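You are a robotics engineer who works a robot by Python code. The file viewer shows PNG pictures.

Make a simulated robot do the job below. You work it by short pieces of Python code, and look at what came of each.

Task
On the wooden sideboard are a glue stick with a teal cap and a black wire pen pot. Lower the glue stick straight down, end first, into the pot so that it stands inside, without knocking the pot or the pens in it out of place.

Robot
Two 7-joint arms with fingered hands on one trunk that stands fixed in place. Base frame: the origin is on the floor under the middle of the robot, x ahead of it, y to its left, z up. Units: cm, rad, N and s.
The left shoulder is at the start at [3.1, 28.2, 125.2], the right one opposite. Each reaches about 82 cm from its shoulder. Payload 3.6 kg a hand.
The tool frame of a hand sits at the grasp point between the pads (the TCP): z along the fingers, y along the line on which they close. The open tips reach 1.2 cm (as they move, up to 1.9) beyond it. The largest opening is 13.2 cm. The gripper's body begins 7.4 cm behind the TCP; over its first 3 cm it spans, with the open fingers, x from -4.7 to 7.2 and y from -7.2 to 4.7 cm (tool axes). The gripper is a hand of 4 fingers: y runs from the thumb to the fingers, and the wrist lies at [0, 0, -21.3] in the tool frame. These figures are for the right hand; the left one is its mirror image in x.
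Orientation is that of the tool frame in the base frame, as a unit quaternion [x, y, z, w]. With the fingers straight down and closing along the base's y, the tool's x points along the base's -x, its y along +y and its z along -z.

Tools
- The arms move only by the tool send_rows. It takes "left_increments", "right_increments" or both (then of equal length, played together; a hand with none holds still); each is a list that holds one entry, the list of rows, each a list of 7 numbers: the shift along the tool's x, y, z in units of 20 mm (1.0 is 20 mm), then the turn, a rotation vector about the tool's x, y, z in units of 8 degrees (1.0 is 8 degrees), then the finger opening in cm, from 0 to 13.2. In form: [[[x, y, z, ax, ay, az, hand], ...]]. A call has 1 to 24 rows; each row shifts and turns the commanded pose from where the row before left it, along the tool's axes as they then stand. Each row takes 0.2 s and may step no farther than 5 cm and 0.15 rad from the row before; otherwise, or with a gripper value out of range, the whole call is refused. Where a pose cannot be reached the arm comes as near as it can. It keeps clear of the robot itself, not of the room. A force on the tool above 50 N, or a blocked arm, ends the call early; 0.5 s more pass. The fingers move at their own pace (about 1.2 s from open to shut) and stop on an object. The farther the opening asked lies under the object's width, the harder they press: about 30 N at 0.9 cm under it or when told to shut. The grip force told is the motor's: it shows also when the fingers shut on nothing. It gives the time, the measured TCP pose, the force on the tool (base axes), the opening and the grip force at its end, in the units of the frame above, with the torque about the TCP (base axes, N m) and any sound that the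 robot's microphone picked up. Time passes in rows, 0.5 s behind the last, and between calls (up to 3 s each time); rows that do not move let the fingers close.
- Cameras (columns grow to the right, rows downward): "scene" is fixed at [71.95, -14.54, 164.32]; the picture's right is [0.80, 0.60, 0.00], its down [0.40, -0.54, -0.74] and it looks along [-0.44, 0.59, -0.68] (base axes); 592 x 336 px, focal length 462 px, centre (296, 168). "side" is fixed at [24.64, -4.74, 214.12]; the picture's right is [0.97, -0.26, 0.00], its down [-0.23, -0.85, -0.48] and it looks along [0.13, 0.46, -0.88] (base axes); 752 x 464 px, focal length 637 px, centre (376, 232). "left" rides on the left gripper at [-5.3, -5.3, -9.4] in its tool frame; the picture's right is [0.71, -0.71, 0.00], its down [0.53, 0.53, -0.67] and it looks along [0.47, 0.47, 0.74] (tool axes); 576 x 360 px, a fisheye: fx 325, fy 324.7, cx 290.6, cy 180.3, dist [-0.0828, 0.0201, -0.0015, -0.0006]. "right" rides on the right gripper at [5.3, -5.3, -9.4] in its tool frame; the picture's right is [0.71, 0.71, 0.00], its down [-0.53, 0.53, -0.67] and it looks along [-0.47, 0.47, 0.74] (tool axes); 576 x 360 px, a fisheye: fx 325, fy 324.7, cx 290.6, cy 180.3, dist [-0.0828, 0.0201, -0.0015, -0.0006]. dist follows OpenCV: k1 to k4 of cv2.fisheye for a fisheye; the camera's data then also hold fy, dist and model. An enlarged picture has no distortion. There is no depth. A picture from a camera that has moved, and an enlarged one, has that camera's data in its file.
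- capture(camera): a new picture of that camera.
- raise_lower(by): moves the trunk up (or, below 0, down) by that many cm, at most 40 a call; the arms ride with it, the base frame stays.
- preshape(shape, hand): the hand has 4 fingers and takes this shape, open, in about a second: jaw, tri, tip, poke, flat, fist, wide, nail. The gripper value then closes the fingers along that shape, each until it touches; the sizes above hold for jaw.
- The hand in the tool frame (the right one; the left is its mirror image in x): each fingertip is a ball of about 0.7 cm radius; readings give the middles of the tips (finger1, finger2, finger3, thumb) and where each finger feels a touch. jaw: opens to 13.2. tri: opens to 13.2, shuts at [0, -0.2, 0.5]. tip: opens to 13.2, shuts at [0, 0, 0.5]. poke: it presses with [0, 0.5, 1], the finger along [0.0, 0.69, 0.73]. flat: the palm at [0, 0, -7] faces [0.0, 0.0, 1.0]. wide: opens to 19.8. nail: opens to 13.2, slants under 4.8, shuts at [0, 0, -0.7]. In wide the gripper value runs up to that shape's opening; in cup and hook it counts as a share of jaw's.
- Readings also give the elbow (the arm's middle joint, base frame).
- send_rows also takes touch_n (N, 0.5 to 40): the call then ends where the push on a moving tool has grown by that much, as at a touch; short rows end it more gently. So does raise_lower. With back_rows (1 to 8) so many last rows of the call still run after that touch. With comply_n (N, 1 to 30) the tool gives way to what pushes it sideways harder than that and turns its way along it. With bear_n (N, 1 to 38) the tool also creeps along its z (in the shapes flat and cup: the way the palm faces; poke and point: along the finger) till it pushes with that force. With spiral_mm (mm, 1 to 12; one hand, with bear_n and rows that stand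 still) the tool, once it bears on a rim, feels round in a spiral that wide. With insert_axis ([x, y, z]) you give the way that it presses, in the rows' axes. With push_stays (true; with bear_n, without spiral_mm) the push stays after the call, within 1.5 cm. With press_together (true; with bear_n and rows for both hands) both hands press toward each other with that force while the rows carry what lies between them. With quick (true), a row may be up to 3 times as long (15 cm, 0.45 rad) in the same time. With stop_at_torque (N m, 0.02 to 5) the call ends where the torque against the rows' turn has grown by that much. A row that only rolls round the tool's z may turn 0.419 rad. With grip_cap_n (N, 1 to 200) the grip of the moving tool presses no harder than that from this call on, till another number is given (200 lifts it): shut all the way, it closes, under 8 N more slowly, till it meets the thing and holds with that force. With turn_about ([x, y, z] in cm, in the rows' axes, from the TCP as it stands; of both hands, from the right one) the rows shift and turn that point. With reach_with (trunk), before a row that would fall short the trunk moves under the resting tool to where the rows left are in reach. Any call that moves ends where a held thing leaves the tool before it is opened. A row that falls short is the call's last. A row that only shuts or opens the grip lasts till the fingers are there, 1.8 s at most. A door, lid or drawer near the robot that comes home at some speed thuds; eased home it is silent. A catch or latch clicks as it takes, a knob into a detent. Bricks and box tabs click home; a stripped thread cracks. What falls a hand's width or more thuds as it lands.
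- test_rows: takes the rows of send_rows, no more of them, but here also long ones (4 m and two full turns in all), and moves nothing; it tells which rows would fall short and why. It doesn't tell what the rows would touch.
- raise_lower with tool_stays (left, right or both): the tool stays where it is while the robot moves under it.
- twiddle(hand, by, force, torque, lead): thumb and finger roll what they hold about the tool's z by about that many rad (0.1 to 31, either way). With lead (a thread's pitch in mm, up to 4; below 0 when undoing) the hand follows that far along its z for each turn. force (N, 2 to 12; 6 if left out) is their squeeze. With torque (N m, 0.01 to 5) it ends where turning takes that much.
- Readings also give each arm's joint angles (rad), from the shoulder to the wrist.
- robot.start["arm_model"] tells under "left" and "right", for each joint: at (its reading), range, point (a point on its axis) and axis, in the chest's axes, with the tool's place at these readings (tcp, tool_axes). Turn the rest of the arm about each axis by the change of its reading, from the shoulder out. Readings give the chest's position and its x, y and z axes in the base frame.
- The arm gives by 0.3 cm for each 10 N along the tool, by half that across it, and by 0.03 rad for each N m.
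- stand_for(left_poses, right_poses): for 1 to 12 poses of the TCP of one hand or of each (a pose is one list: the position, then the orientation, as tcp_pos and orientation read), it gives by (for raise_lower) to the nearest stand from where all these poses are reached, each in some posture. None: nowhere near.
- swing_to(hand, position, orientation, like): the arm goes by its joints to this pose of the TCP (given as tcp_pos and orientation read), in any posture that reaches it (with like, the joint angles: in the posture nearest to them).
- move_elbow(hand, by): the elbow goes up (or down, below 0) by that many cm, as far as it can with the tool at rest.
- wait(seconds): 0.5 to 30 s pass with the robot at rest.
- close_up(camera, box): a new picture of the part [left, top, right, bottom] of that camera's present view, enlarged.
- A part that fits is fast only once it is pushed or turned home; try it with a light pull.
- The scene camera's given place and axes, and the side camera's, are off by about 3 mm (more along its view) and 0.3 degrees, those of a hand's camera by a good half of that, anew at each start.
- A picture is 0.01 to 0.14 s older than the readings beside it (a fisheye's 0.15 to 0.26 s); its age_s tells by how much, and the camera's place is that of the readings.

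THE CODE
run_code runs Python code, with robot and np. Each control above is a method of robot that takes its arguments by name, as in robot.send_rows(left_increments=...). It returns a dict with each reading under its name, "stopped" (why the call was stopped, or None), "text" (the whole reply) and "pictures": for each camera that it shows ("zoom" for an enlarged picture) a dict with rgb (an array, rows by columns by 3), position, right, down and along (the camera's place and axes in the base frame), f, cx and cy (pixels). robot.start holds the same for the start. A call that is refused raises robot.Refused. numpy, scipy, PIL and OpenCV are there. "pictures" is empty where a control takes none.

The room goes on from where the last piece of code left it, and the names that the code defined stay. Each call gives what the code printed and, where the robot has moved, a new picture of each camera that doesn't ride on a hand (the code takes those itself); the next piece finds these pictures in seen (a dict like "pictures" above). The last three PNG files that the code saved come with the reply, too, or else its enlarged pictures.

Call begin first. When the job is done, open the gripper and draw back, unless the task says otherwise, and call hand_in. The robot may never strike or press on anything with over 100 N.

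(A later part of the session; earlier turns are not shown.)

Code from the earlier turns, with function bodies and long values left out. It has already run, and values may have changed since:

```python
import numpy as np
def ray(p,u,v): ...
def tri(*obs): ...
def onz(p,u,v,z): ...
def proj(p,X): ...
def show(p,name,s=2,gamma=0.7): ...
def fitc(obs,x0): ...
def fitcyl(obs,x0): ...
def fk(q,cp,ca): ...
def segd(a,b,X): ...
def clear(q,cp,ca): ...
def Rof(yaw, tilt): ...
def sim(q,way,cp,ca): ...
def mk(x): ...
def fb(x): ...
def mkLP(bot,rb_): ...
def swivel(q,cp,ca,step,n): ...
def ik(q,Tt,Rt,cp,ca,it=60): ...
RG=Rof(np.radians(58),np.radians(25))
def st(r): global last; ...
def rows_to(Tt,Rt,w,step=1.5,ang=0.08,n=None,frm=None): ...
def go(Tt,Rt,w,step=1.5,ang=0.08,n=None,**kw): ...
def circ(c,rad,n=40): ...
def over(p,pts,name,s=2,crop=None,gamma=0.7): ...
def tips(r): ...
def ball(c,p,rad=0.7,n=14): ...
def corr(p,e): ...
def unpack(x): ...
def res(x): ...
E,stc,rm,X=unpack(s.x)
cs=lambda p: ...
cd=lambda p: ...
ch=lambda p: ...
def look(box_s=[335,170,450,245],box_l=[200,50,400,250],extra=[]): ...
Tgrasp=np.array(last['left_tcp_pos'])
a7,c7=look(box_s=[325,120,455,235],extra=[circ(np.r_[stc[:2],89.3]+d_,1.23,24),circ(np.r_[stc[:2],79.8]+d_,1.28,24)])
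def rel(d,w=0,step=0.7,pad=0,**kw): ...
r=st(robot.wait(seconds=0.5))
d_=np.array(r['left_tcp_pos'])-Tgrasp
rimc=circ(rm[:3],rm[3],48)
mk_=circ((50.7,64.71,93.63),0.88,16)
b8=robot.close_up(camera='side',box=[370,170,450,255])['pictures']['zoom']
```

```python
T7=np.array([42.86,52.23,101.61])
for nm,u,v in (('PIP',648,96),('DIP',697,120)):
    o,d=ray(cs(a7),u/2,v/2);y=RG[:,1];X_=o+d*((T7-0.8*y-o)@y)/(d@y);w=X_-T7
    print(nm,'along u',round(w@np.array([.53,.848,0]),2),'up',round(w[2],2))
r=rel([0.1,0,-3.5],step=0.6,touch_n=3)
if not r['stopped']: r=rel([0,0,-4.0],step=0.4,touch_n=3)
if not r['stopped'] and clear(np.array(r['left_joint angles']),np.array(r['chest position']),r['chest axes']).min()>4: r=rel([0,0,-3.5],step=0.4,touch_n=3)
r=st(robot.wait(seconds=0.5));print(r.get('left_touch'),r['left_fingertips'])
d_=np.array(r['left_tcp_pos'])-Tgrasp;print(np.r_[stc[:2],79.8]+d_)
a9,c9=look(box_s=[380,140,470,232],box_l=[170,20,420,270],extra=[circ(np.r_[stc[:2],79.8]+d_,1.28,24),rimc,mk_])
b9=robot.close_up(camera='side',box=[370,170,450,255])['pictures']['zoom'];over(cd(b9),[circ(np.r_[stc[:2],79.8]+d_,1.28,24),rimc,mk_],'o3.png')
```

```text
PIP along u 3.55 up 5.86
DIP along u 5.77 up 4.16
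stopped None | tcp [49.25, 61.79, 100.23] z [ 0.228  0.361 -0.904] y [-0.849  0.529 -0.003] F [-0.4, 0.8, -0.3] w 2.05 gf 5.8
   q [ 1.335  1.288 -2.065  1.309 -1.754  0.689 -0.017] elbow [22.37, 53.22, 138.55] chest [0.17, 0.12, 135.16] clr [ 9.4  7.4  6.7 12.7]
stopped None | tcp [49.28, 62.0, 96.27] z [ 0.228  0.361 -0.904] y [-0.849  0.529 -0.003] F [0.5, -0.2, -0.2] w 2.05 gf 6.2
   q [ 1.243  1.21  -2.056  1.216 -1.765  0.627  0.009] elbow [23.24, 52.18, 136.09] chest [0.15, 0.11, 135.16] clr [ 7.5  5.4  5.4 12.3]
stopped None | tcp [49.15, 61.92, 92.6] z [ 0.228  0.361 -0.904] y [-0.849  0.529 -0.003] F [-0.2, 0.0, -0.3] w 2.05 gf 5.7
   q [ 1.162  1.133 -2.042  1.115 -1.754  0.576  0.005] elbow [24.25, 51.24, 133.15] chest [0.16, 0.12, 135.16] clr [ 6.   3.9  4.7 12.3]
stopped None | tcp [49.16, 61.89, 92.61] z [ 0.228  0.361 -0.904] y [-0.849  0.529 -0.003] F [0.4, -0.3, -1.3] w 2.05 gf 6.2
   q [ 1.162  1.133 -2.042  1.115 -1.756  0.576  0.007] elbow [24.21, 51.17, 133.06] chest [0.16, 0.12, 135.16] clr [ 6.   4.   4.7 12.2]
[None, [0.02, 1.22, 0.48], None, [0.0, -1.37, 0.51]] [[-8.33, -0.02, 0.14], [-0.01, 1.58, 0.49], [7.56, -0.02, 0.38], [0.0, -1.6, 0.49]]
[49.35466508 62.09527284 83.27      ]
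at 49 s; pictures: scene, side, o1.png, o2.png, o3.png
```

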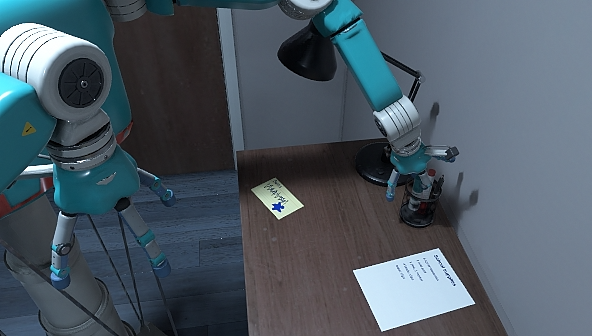

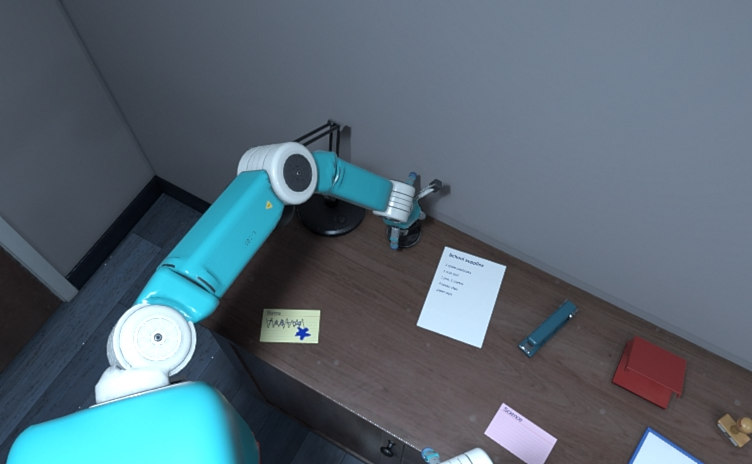

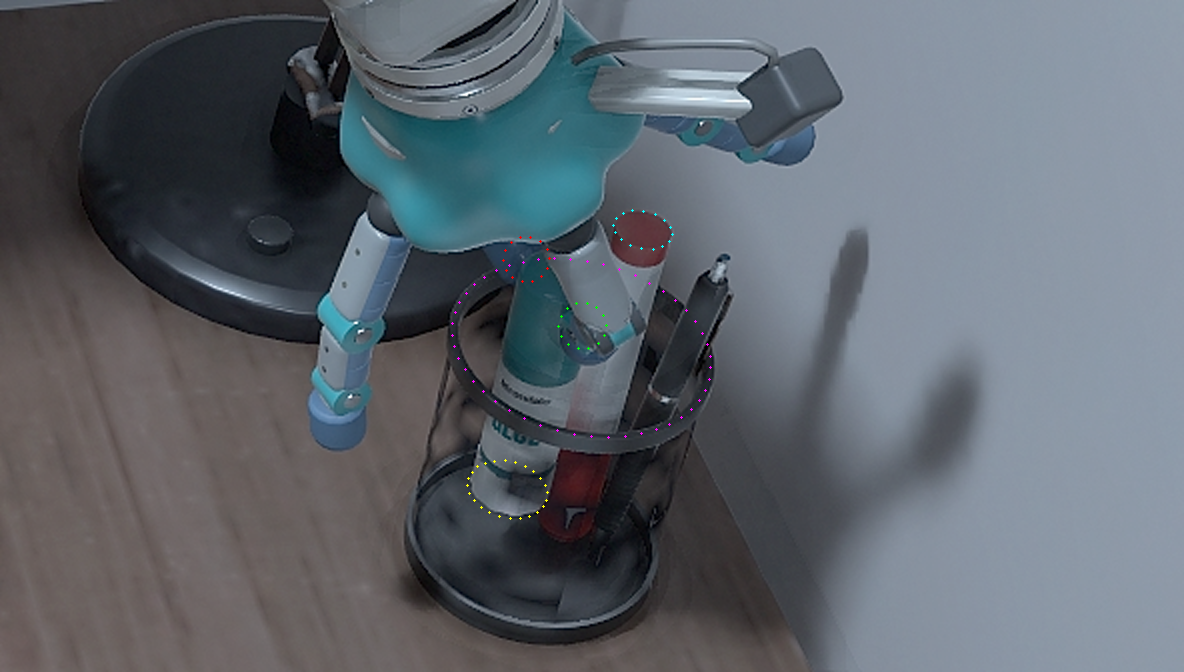

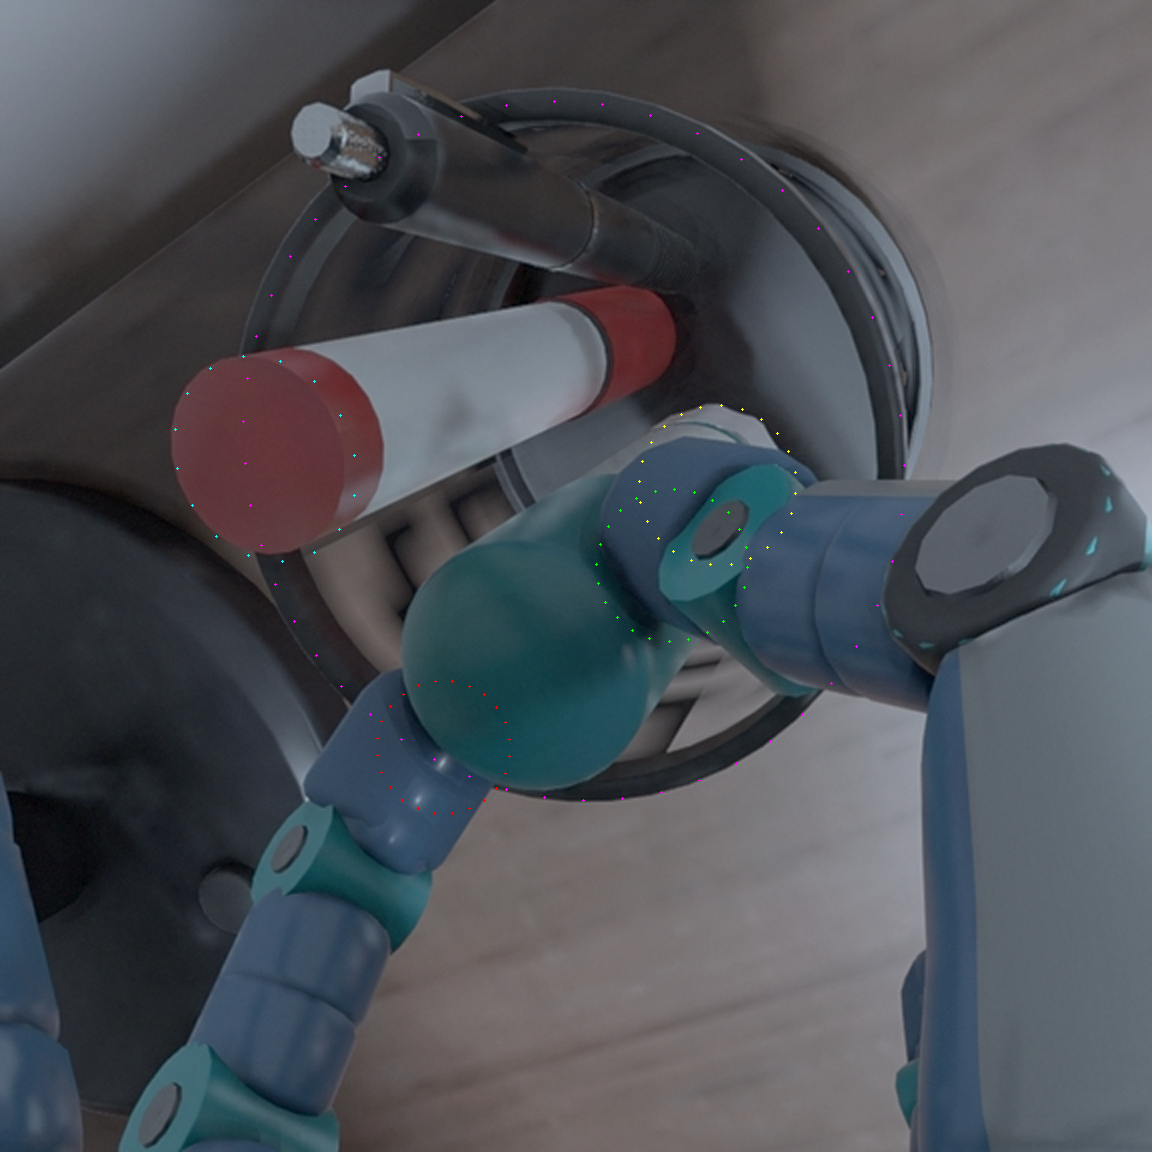

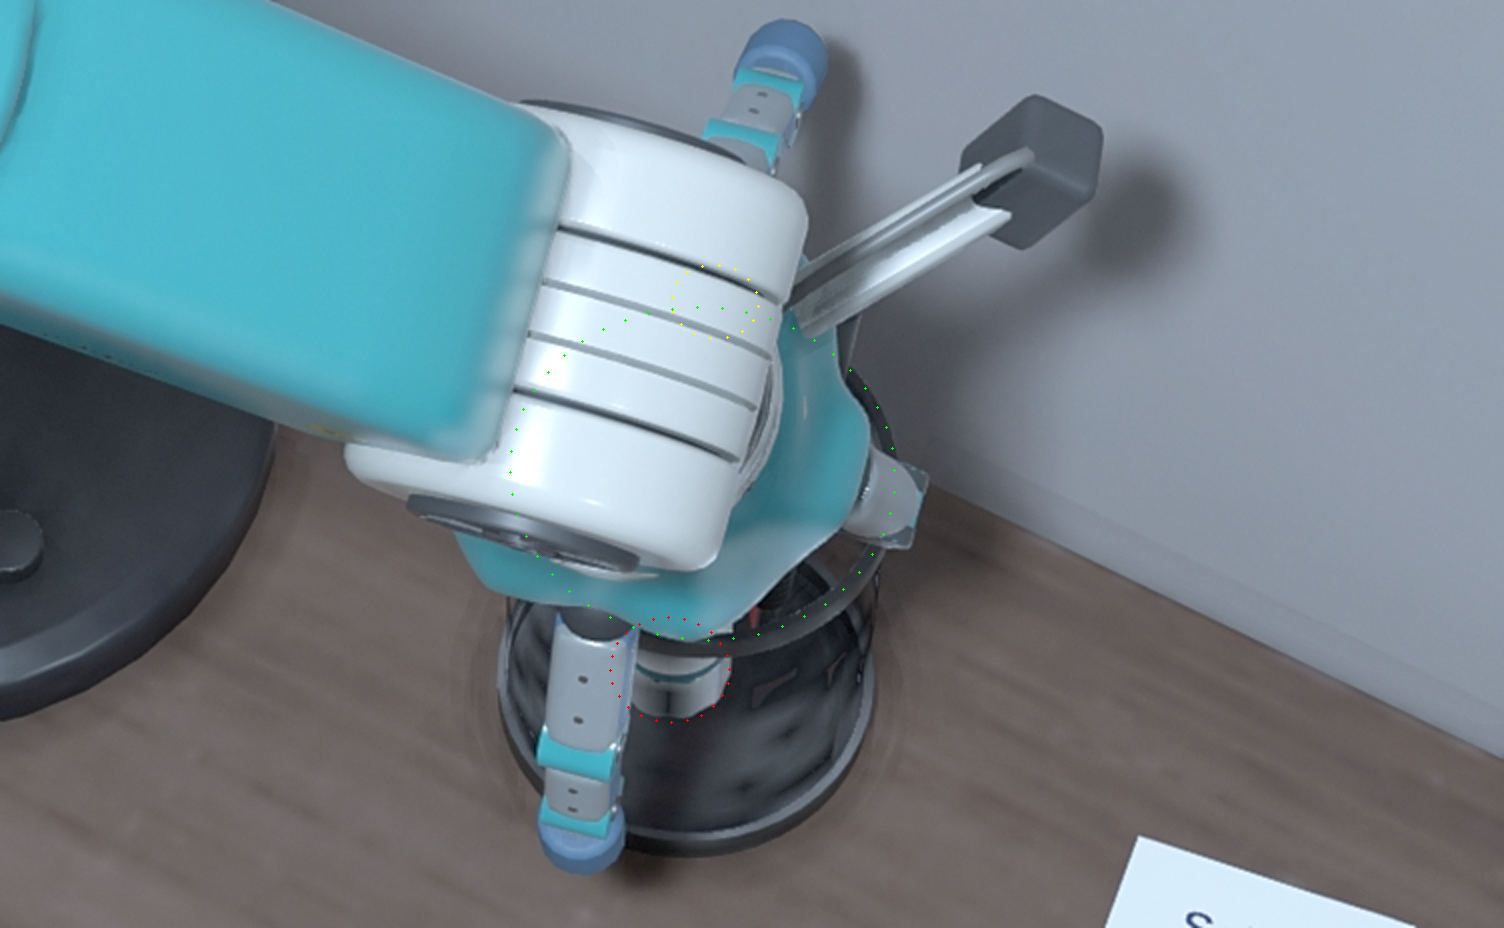

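```python
L9=robot.capture(camera='left')['pictures']['left'];show(L9,'l.png')
a10=robot.close_up(camera='scene',box=[405,140,465,190])['pictures']['zoom'];show(a10,'o1.png')
c10=robot.close_up(camera='left',box=[50,0,250,200])['pictures']['zoom'];show(c10,'o2.png')
```

```text
at 49 s; pictures: l.png, o1.png, o2.png
```

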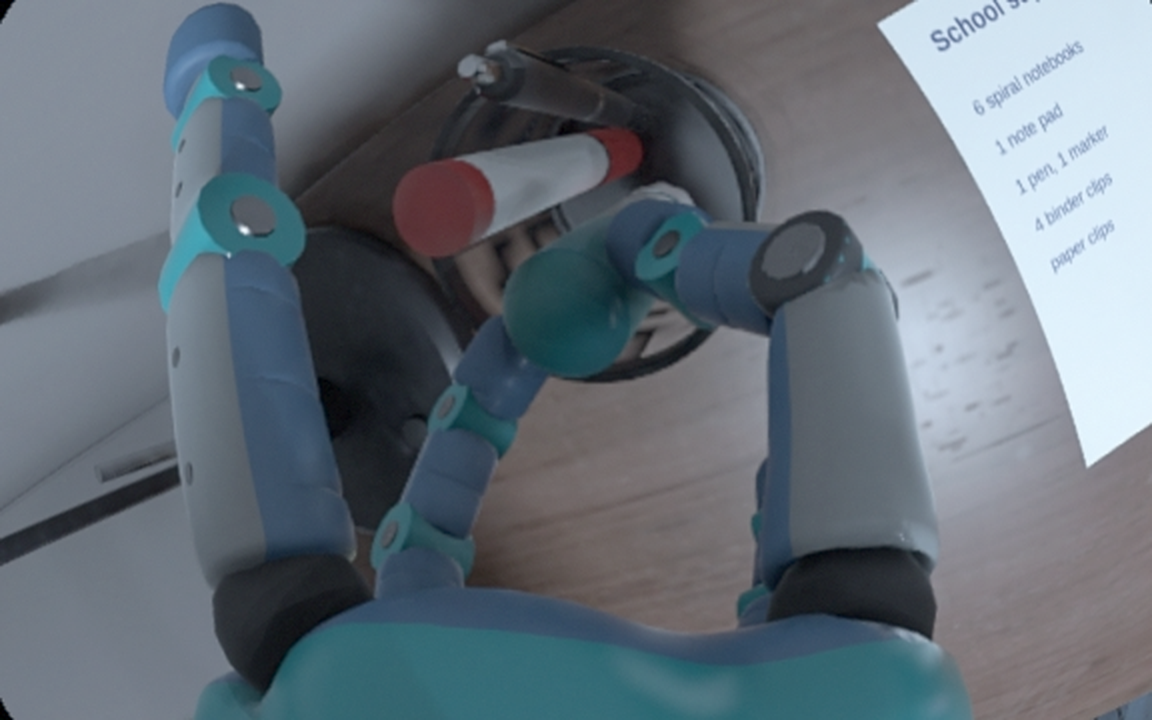

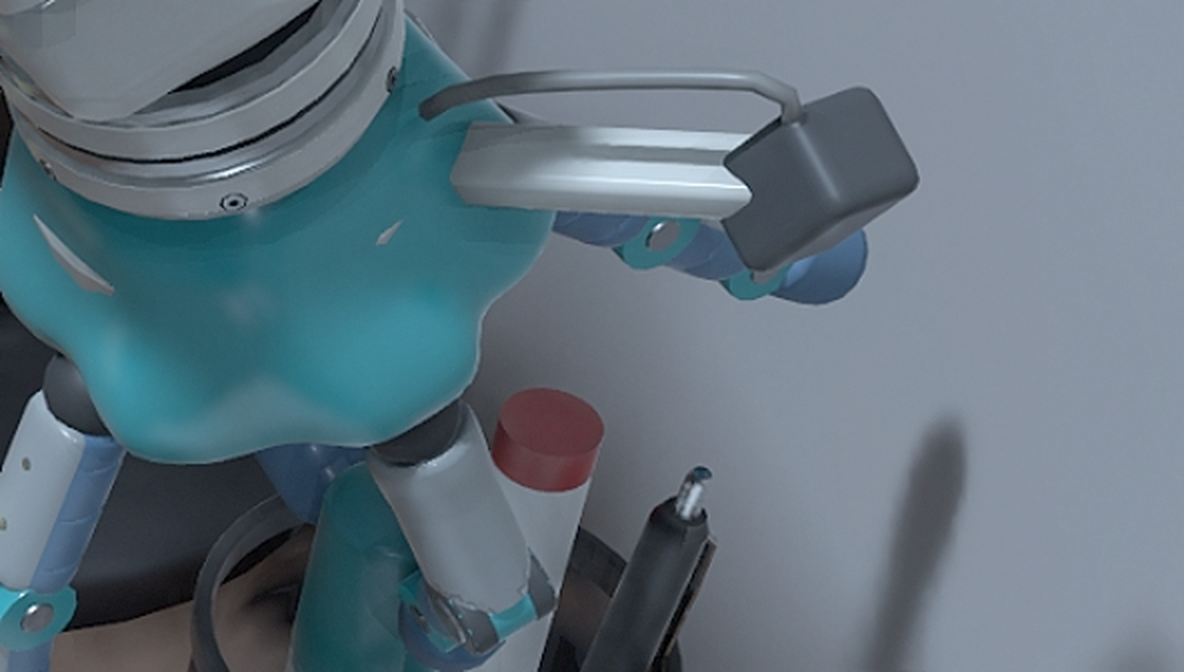

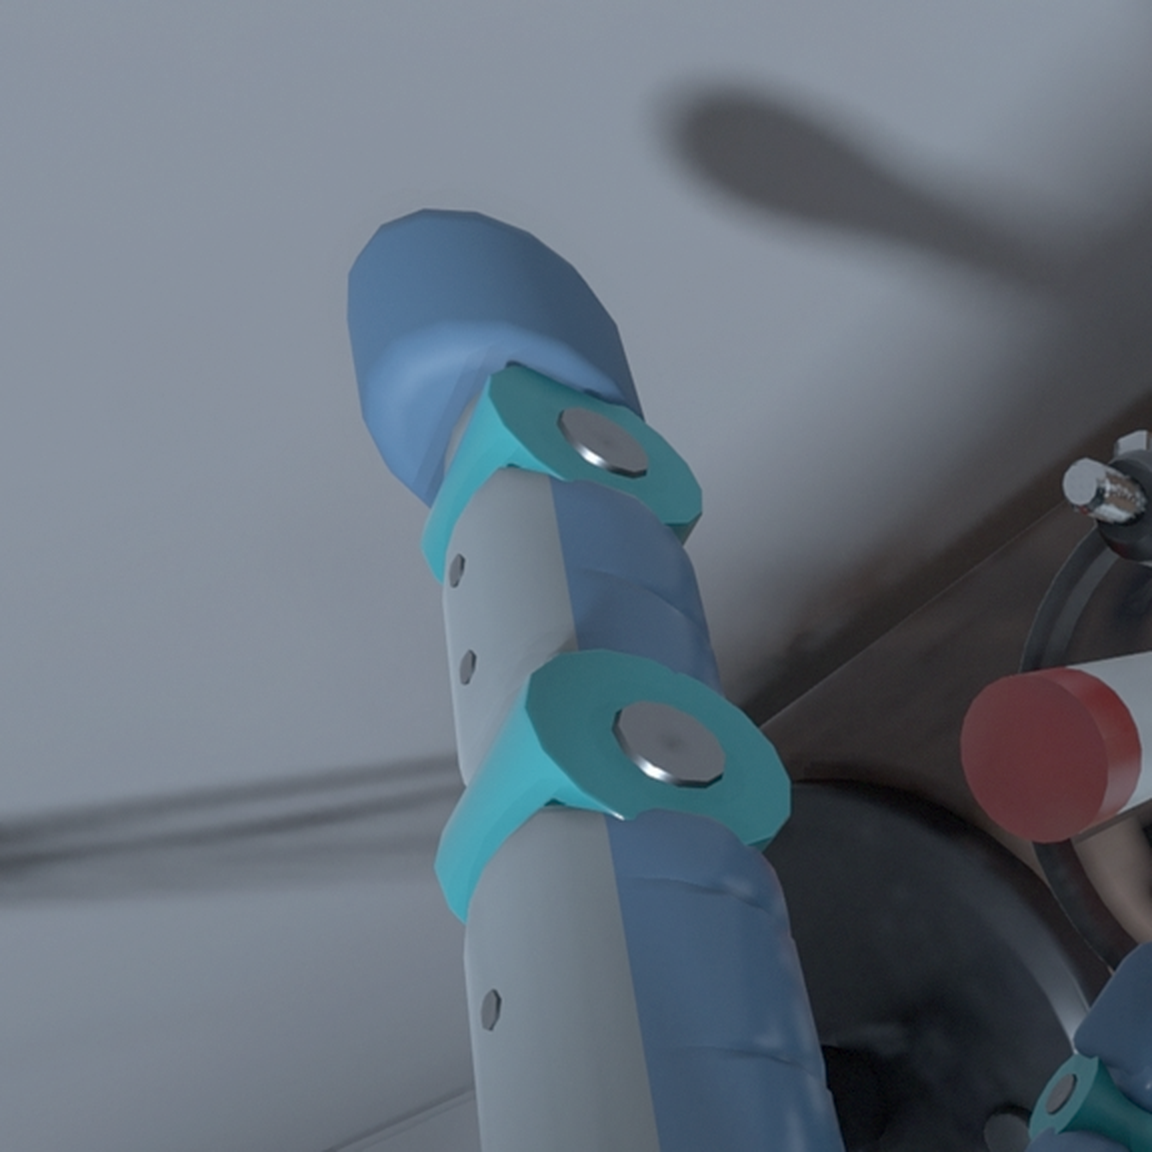

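```python
Tn=np.array(last['left_tcp_pos']);U=np.array([.53,.848,0]);Yv=RG[:,1]
loc=lambda X:np.round([(X-Tn)@U,(X-Tn)@Yv,X[2]],2)
pip=tri((cs(a10),661/2,236/2),(ch(c10),668/2,744/2));dip=tri((cs(a10),764/2,270/2),(ch(c10),603/2,442/2))
mt=tri((cs(a10),551/2,423/2),(ch(c10),1032/2,752/2));pt=tri((cs(a10),701/2,474/2),(ch(c10),1083/2,482/2))
for nm,x in (('pip',pip),('dip',dip),('marker',mt),('pen',pt)):print(nm,loc(x[0]),x)
print('tip',loc(tips(last)[0]),'rim centre',loc(rm[:3]))
```

```text
pip [ 3.73 -0.58 98.26] (array([51.63, 64.74, 98.26]), [0.01, 0.01])
dip [ 6.13 -0.56 96.73] (array([52.88, 66.79, 96.73]), [0.0, 0.0])
marker [ 3.39  0.31 93.42] (array([50.69, 64.93, 93.42]), [0.03, 0.03])
pen [ 4.42 -2.23 94.15] (array([53.39, 64.46, 94.15]), [0.01, 0.01])
tip [ 7.59  0.   96.04] rim centre [ 1.67 -0.14 89.46]
at 49 s; pictures: none, as the robot has not moved
```

```python
r=rel(0.15*U-0.1*Yv+[0,0,-2.2],step=0.2,touch_n=2,pad=3)
print(r.get('left_mean force'),r.get('left_touch'),r['left_fingertips'])
d_=np.array(r['left_tcp_pos'])-Tgrasp;print(np.r_[stc[:2],79.8]+d_)
a11,c11=look(box_s=[385,150,465,232],box_l=[120,0,420,280],extra=[circ(np.r_[stc[:2],79.8]+d_,1.28,24),rimc,mk_])
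```

```text
stopped None | tcp [49.35, 61.9, 90.49] z [ 0.228  0.361 -0.904] y [-0.849  0.529 -0.003] F [0.1, 0.0, -1.1] w 2.05 gf 5.8
   q [ 1.108  1.075 -2.025  1.026 -1.726  0.55  -0.023] elbow [24.6, 50.48, 130.88] chest [0.16, 0.11, 135.16] clr [ 5.4  3.4  4.7 12.3]
[0.19, -0.18, -0.42] [None, [-0.05, 1.28, 0.43], None, [0.02, -1.28, 0.53]] [[-8.33, -0.02, 0.14], [-0.01, 1.58, 0.49], [7.56, -0.02, 0.38], [0.0, -1.6, 0.49]]
[49.54466508 62.10527284 81.15      ]
at 52 s; pictures: scene, side, o1.png, o2.png
```

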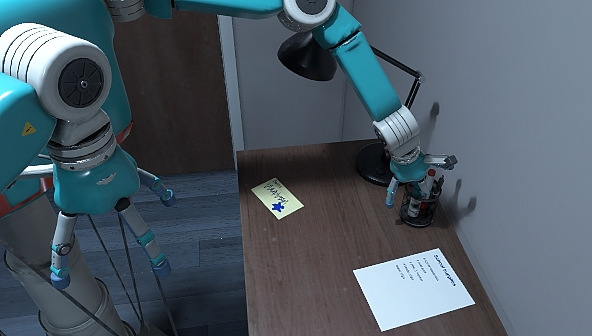

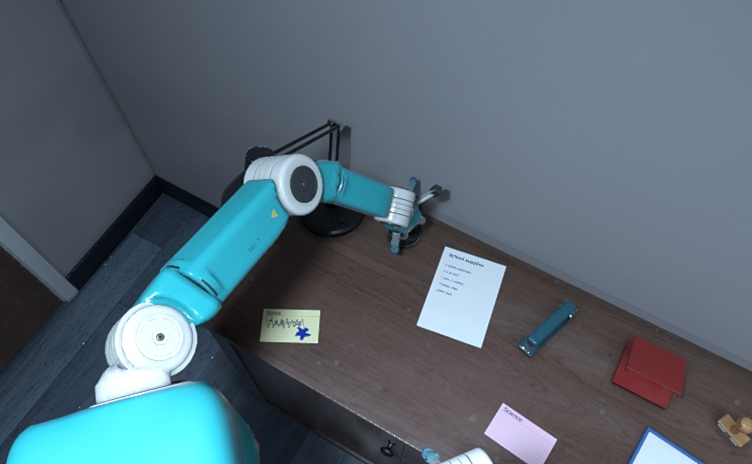

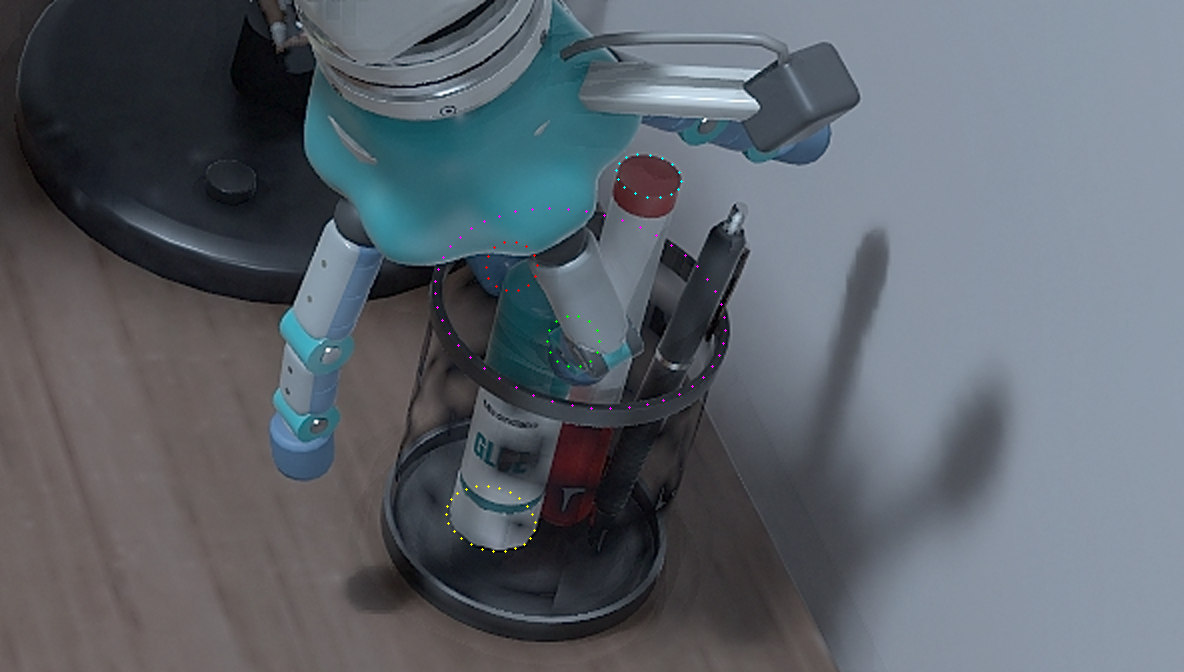

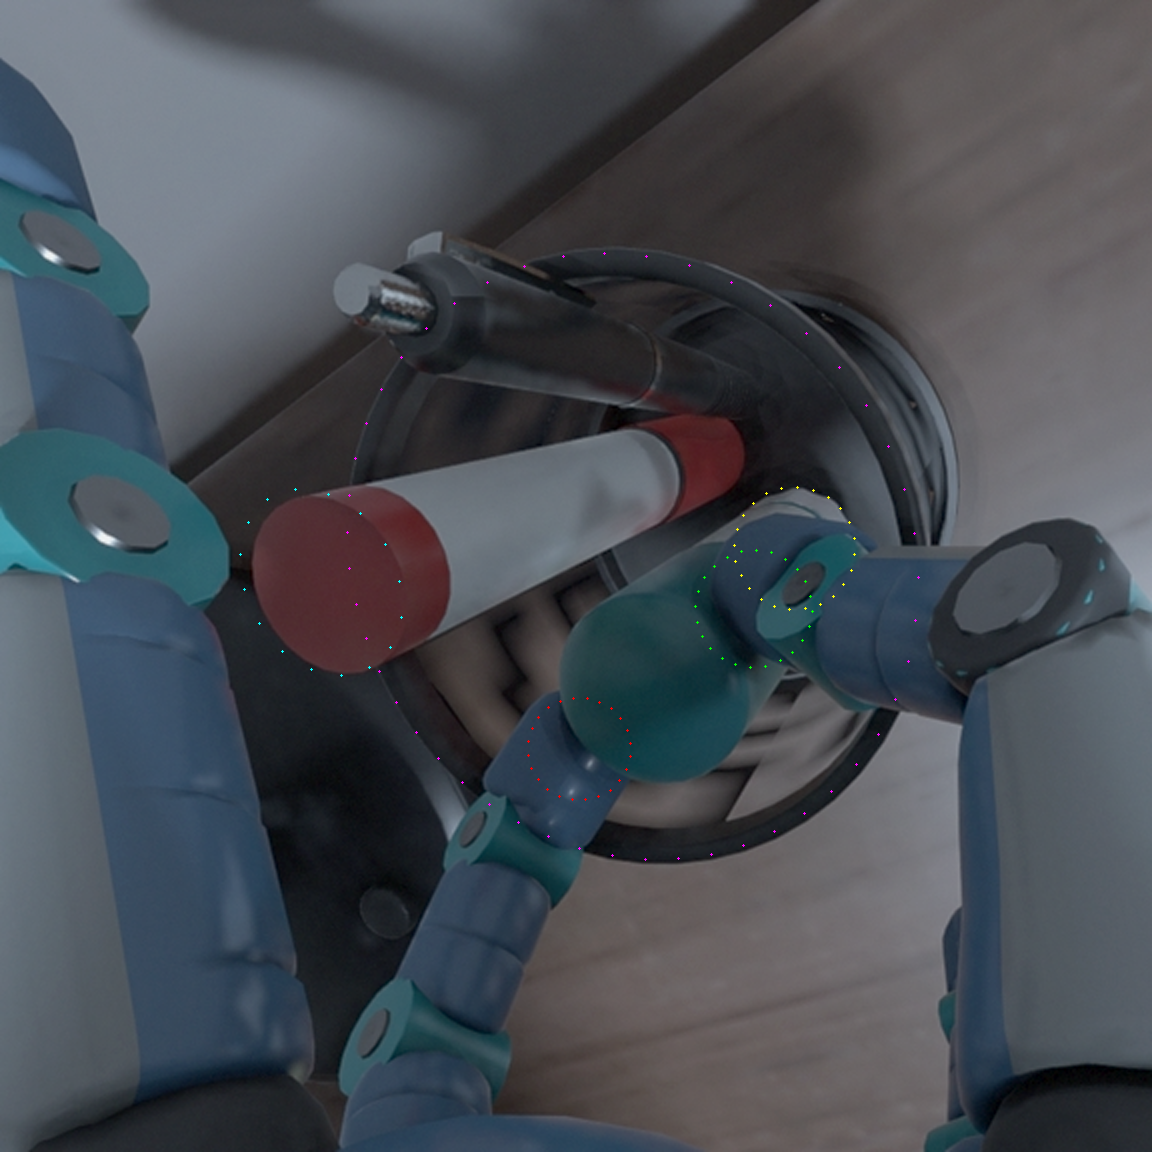

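```python
r=rel([0,0,-1.1],step=0.08,touch_n=1.5,pad=3)
r=st(robot.wait(seconds=0.6))
print(r.get('left_mean force'),r.get('left_touch'),r['left_fingertips'])
d_=np.array(r['left_tcp_pos'])-Tgrasp;print(np.r_[stc[:2],79.8]+d_)
a12,c12=look(box_s=[385,150,465,232],box_l=[120,0,420,280],extra=[circ(np.r_[stc[:2],79.8]+d_,1.28,24),rimc,mk_])
```

```text
stopped stopped in row 11 (left hand): the force on the tool changed by as much as was asked; the commanded pose now lies on the row's line, as far along as the tool got | tcp [49.49, 62.08, 89.8] z [ 0.226  0.36  -0.905] y [-0.849  0.528 -0.002] F [0.4, -0.3, 2.0] w 1.99 gf 6.2
   q [ 1.089  1.054 -2.018  0.991 -1.71   0.543 -0.044] elbow [25.08, 50.28, 130.53] chest [0.15, 0.1, 135.16] clr [ 5.3  3.3  4.7 12.3]
stopped None | tcp [49.48, 62.08, 89.8] z [ 0.228  0.361 -0.904] y [-0.847  0.531 -0.002] F [0.7, -0.3, 2.0] w 1.99 gf 6.2
   q [ 1.089  1.054 -2.018  0.991 -1.71   0.543 -0.044] elbow [25.08, 50.28, 130.53] chest [0.15, 0.1, 135.16] clr [ 5.3  3.3  4.7 12.3]
[0.35, -0.04, 1.06] [None, [0.02, 1.33, 0.52], None, [0.01, -1.35, 0.48]] [[-8.33, -0.02, 0.14], [-0.01, 1.58, 0.49], [7.56, -0.02, 0.38], [0.0, -1.6, 0.49]]
[49.67466508 62.28527284 80.46      ]
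at 55 s; pictures: scene, side, o1.png, o2.png
```

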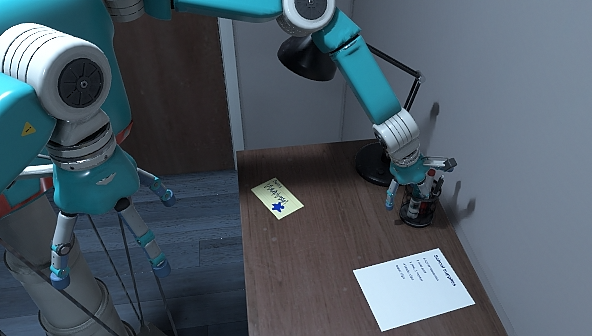

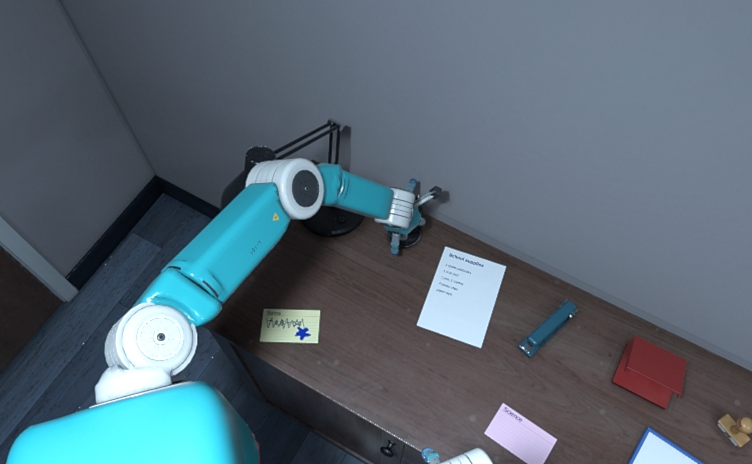

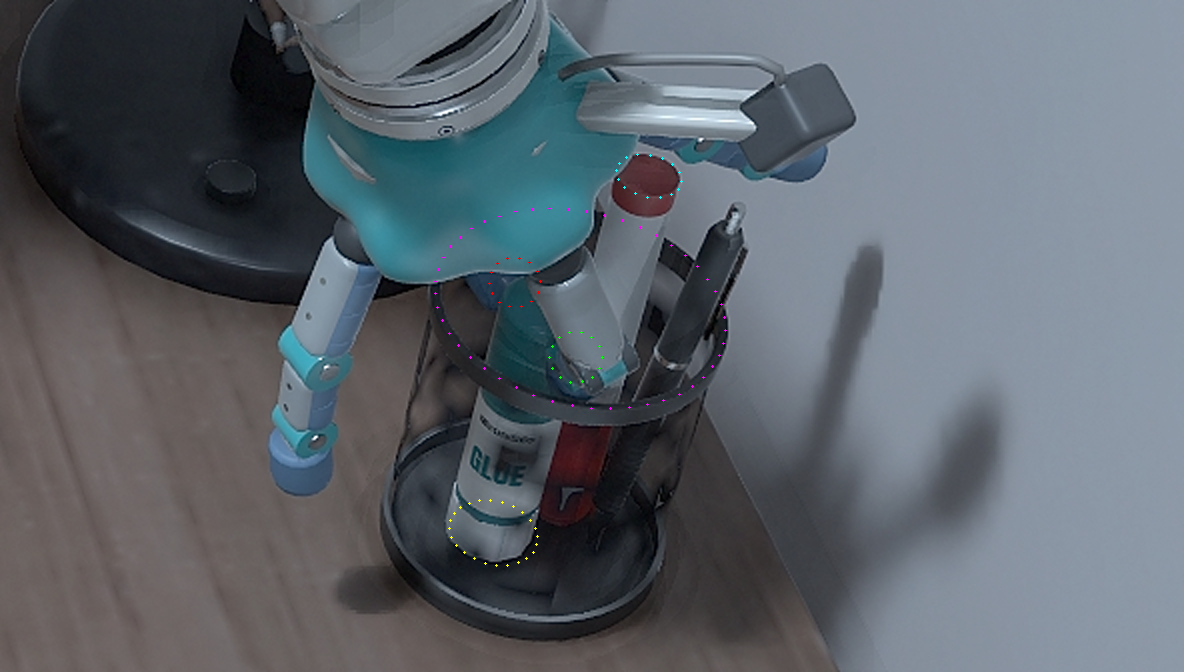

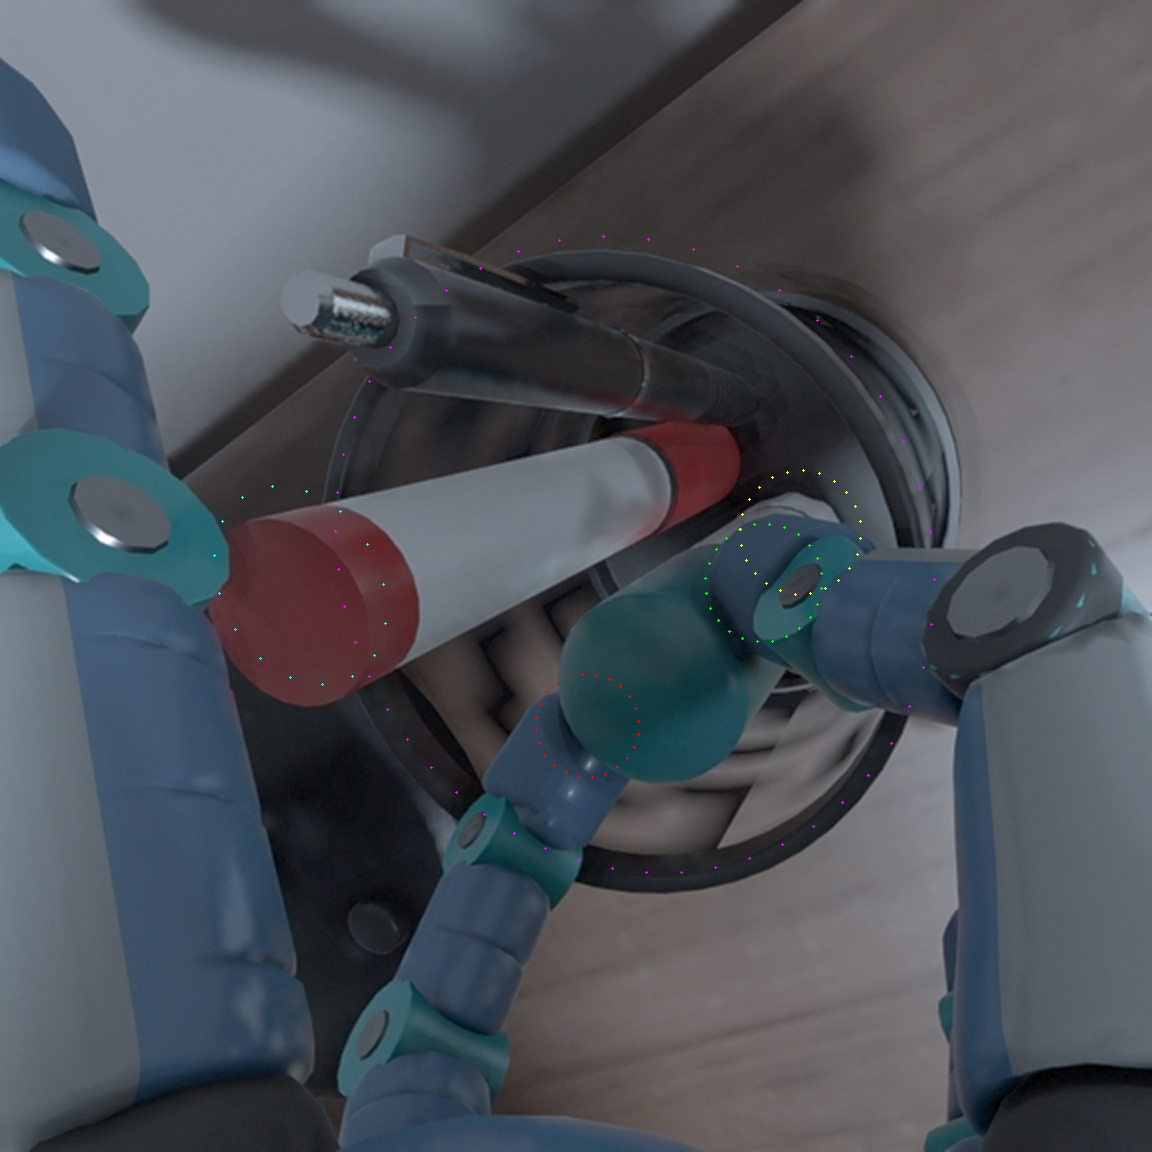

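```python
r=st(robot.send_rows(left_increments=[[[0,0,0,0,0,0,3.1]]*3]))
print(r.get('left_mean force'),r.get('left_touch'),r['left_fingertips'])
a13,c13=look(box_s=[385,150,465,232],box_l=[120,0,420,280],extra=[rimc,mk_])
```

```text
stopped None | tcp [49.54, 62.02, 90.16] z [ 0.227  0.363 -0.904] y [-0.849  0.528 -0.001] F [1.8, 0.9, 4.5] w 3.29 gf 2.5
   q [ 1.089  1.056 -2.018  0.991 -1.712  0.543 -0.042] elbow [25.08, 50.28, 130.53] chest [0.14, 0.09, 135.16] clr [ 5.3  3.3  4.7 12.2]
[0.64, 0.33, 1.84] [None, [0.46, 3.36, 0.0], None, [0.36, -3.08, -0.01]] [[-8.33, -0.02, 0.14], [0.0, 2.06, 0.28], [7.56, -0.02, 0.38], [0.02, -2.19, 0.47]]
at 57 s; pictures: scene, side, o1.png, o2.png
```

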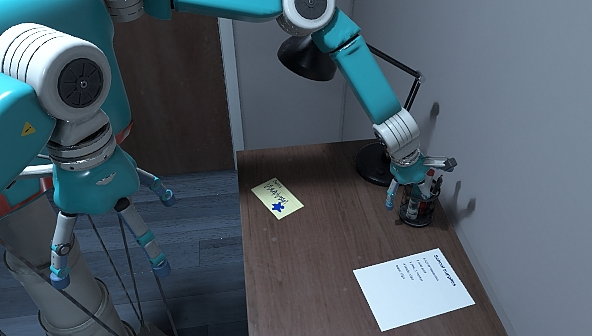

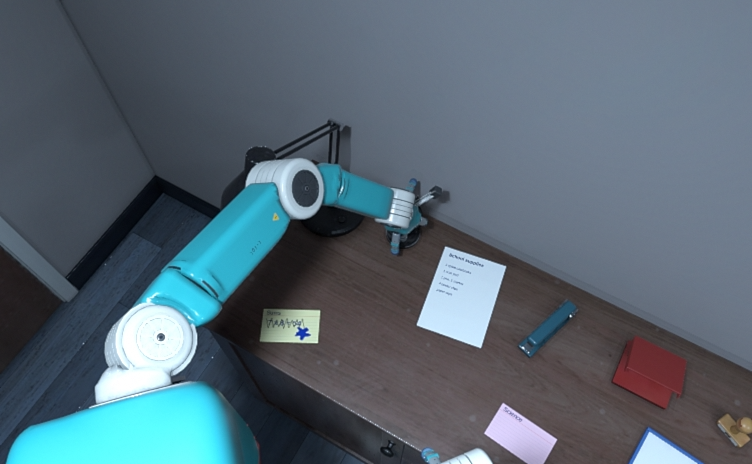

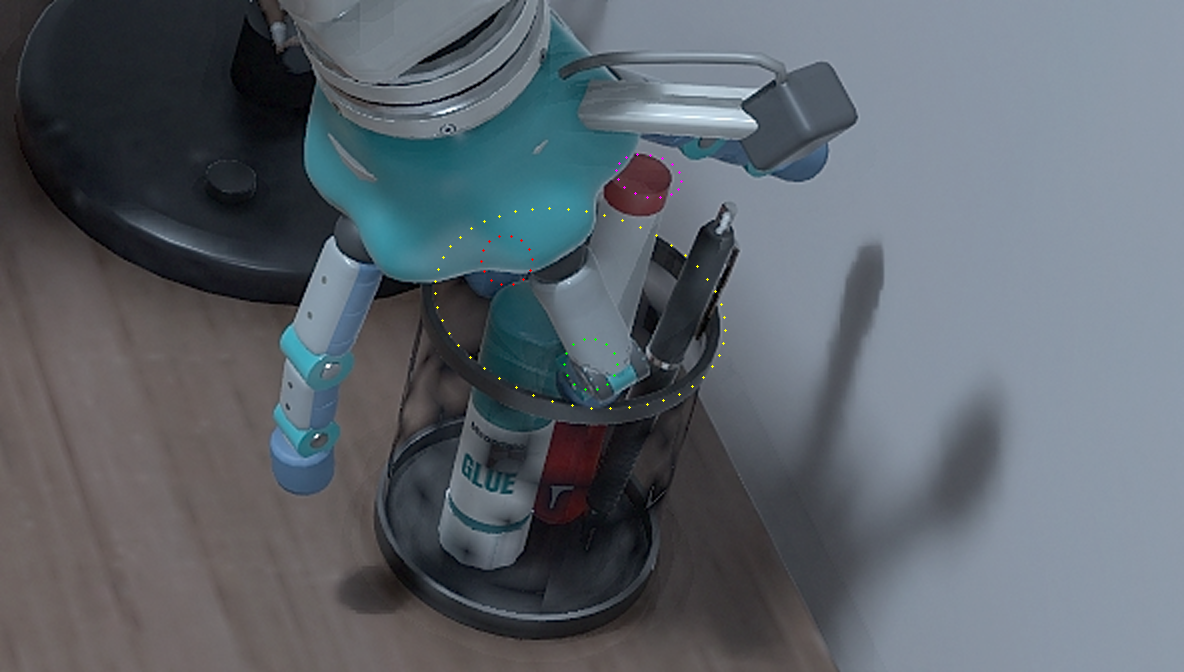

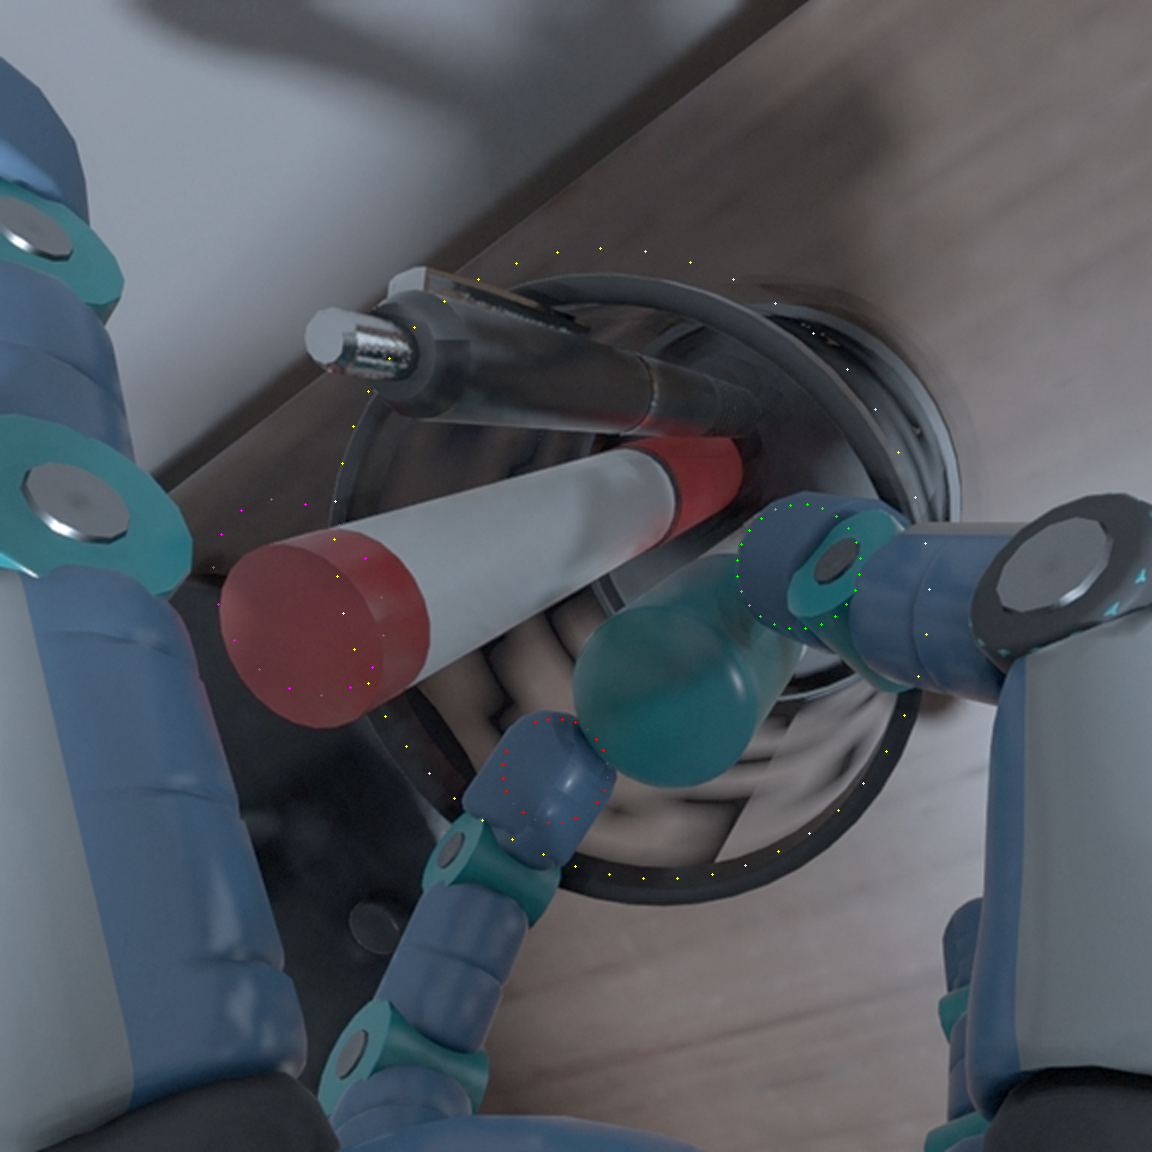

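```python
r=rel([0,0,2.0],w=3.1,step=0.15,pad=2)
print(r.get('left_mean force'),r.get('left_touch'),r['left_fingertips'])
a14,c14=look(box_s=[385,150,465,232],box_l=[120,0,420,280],extra=[rimc,mk_])
```

```text
stopped None | tcp [49.39, 61.92, 91.82] z [ 0.228  0.361 -0.904] y [-0.849  0.529 -0.003] F [-0.3, 0.7, -0.1] w 2.89 gf 0.0
   q [ 1.134  1.107 -2.025  1.072 -1.742  0.569 -0.014] elbow [24.5, 51.22, 131.87] chest [0.16, 0.11, 135.16] clr [ 5.6  3.6  4.6 12.3]
[0.04, 0.21, -0.12] None [[-9.02, -0.02, -0.44], [0.0, 2.31, 0.54], [9.34, 0.05, -0.67], [-0.02, -2.21, 0.66]]
at 60 s; pictures: scene, side, o1.png, o2.png
```

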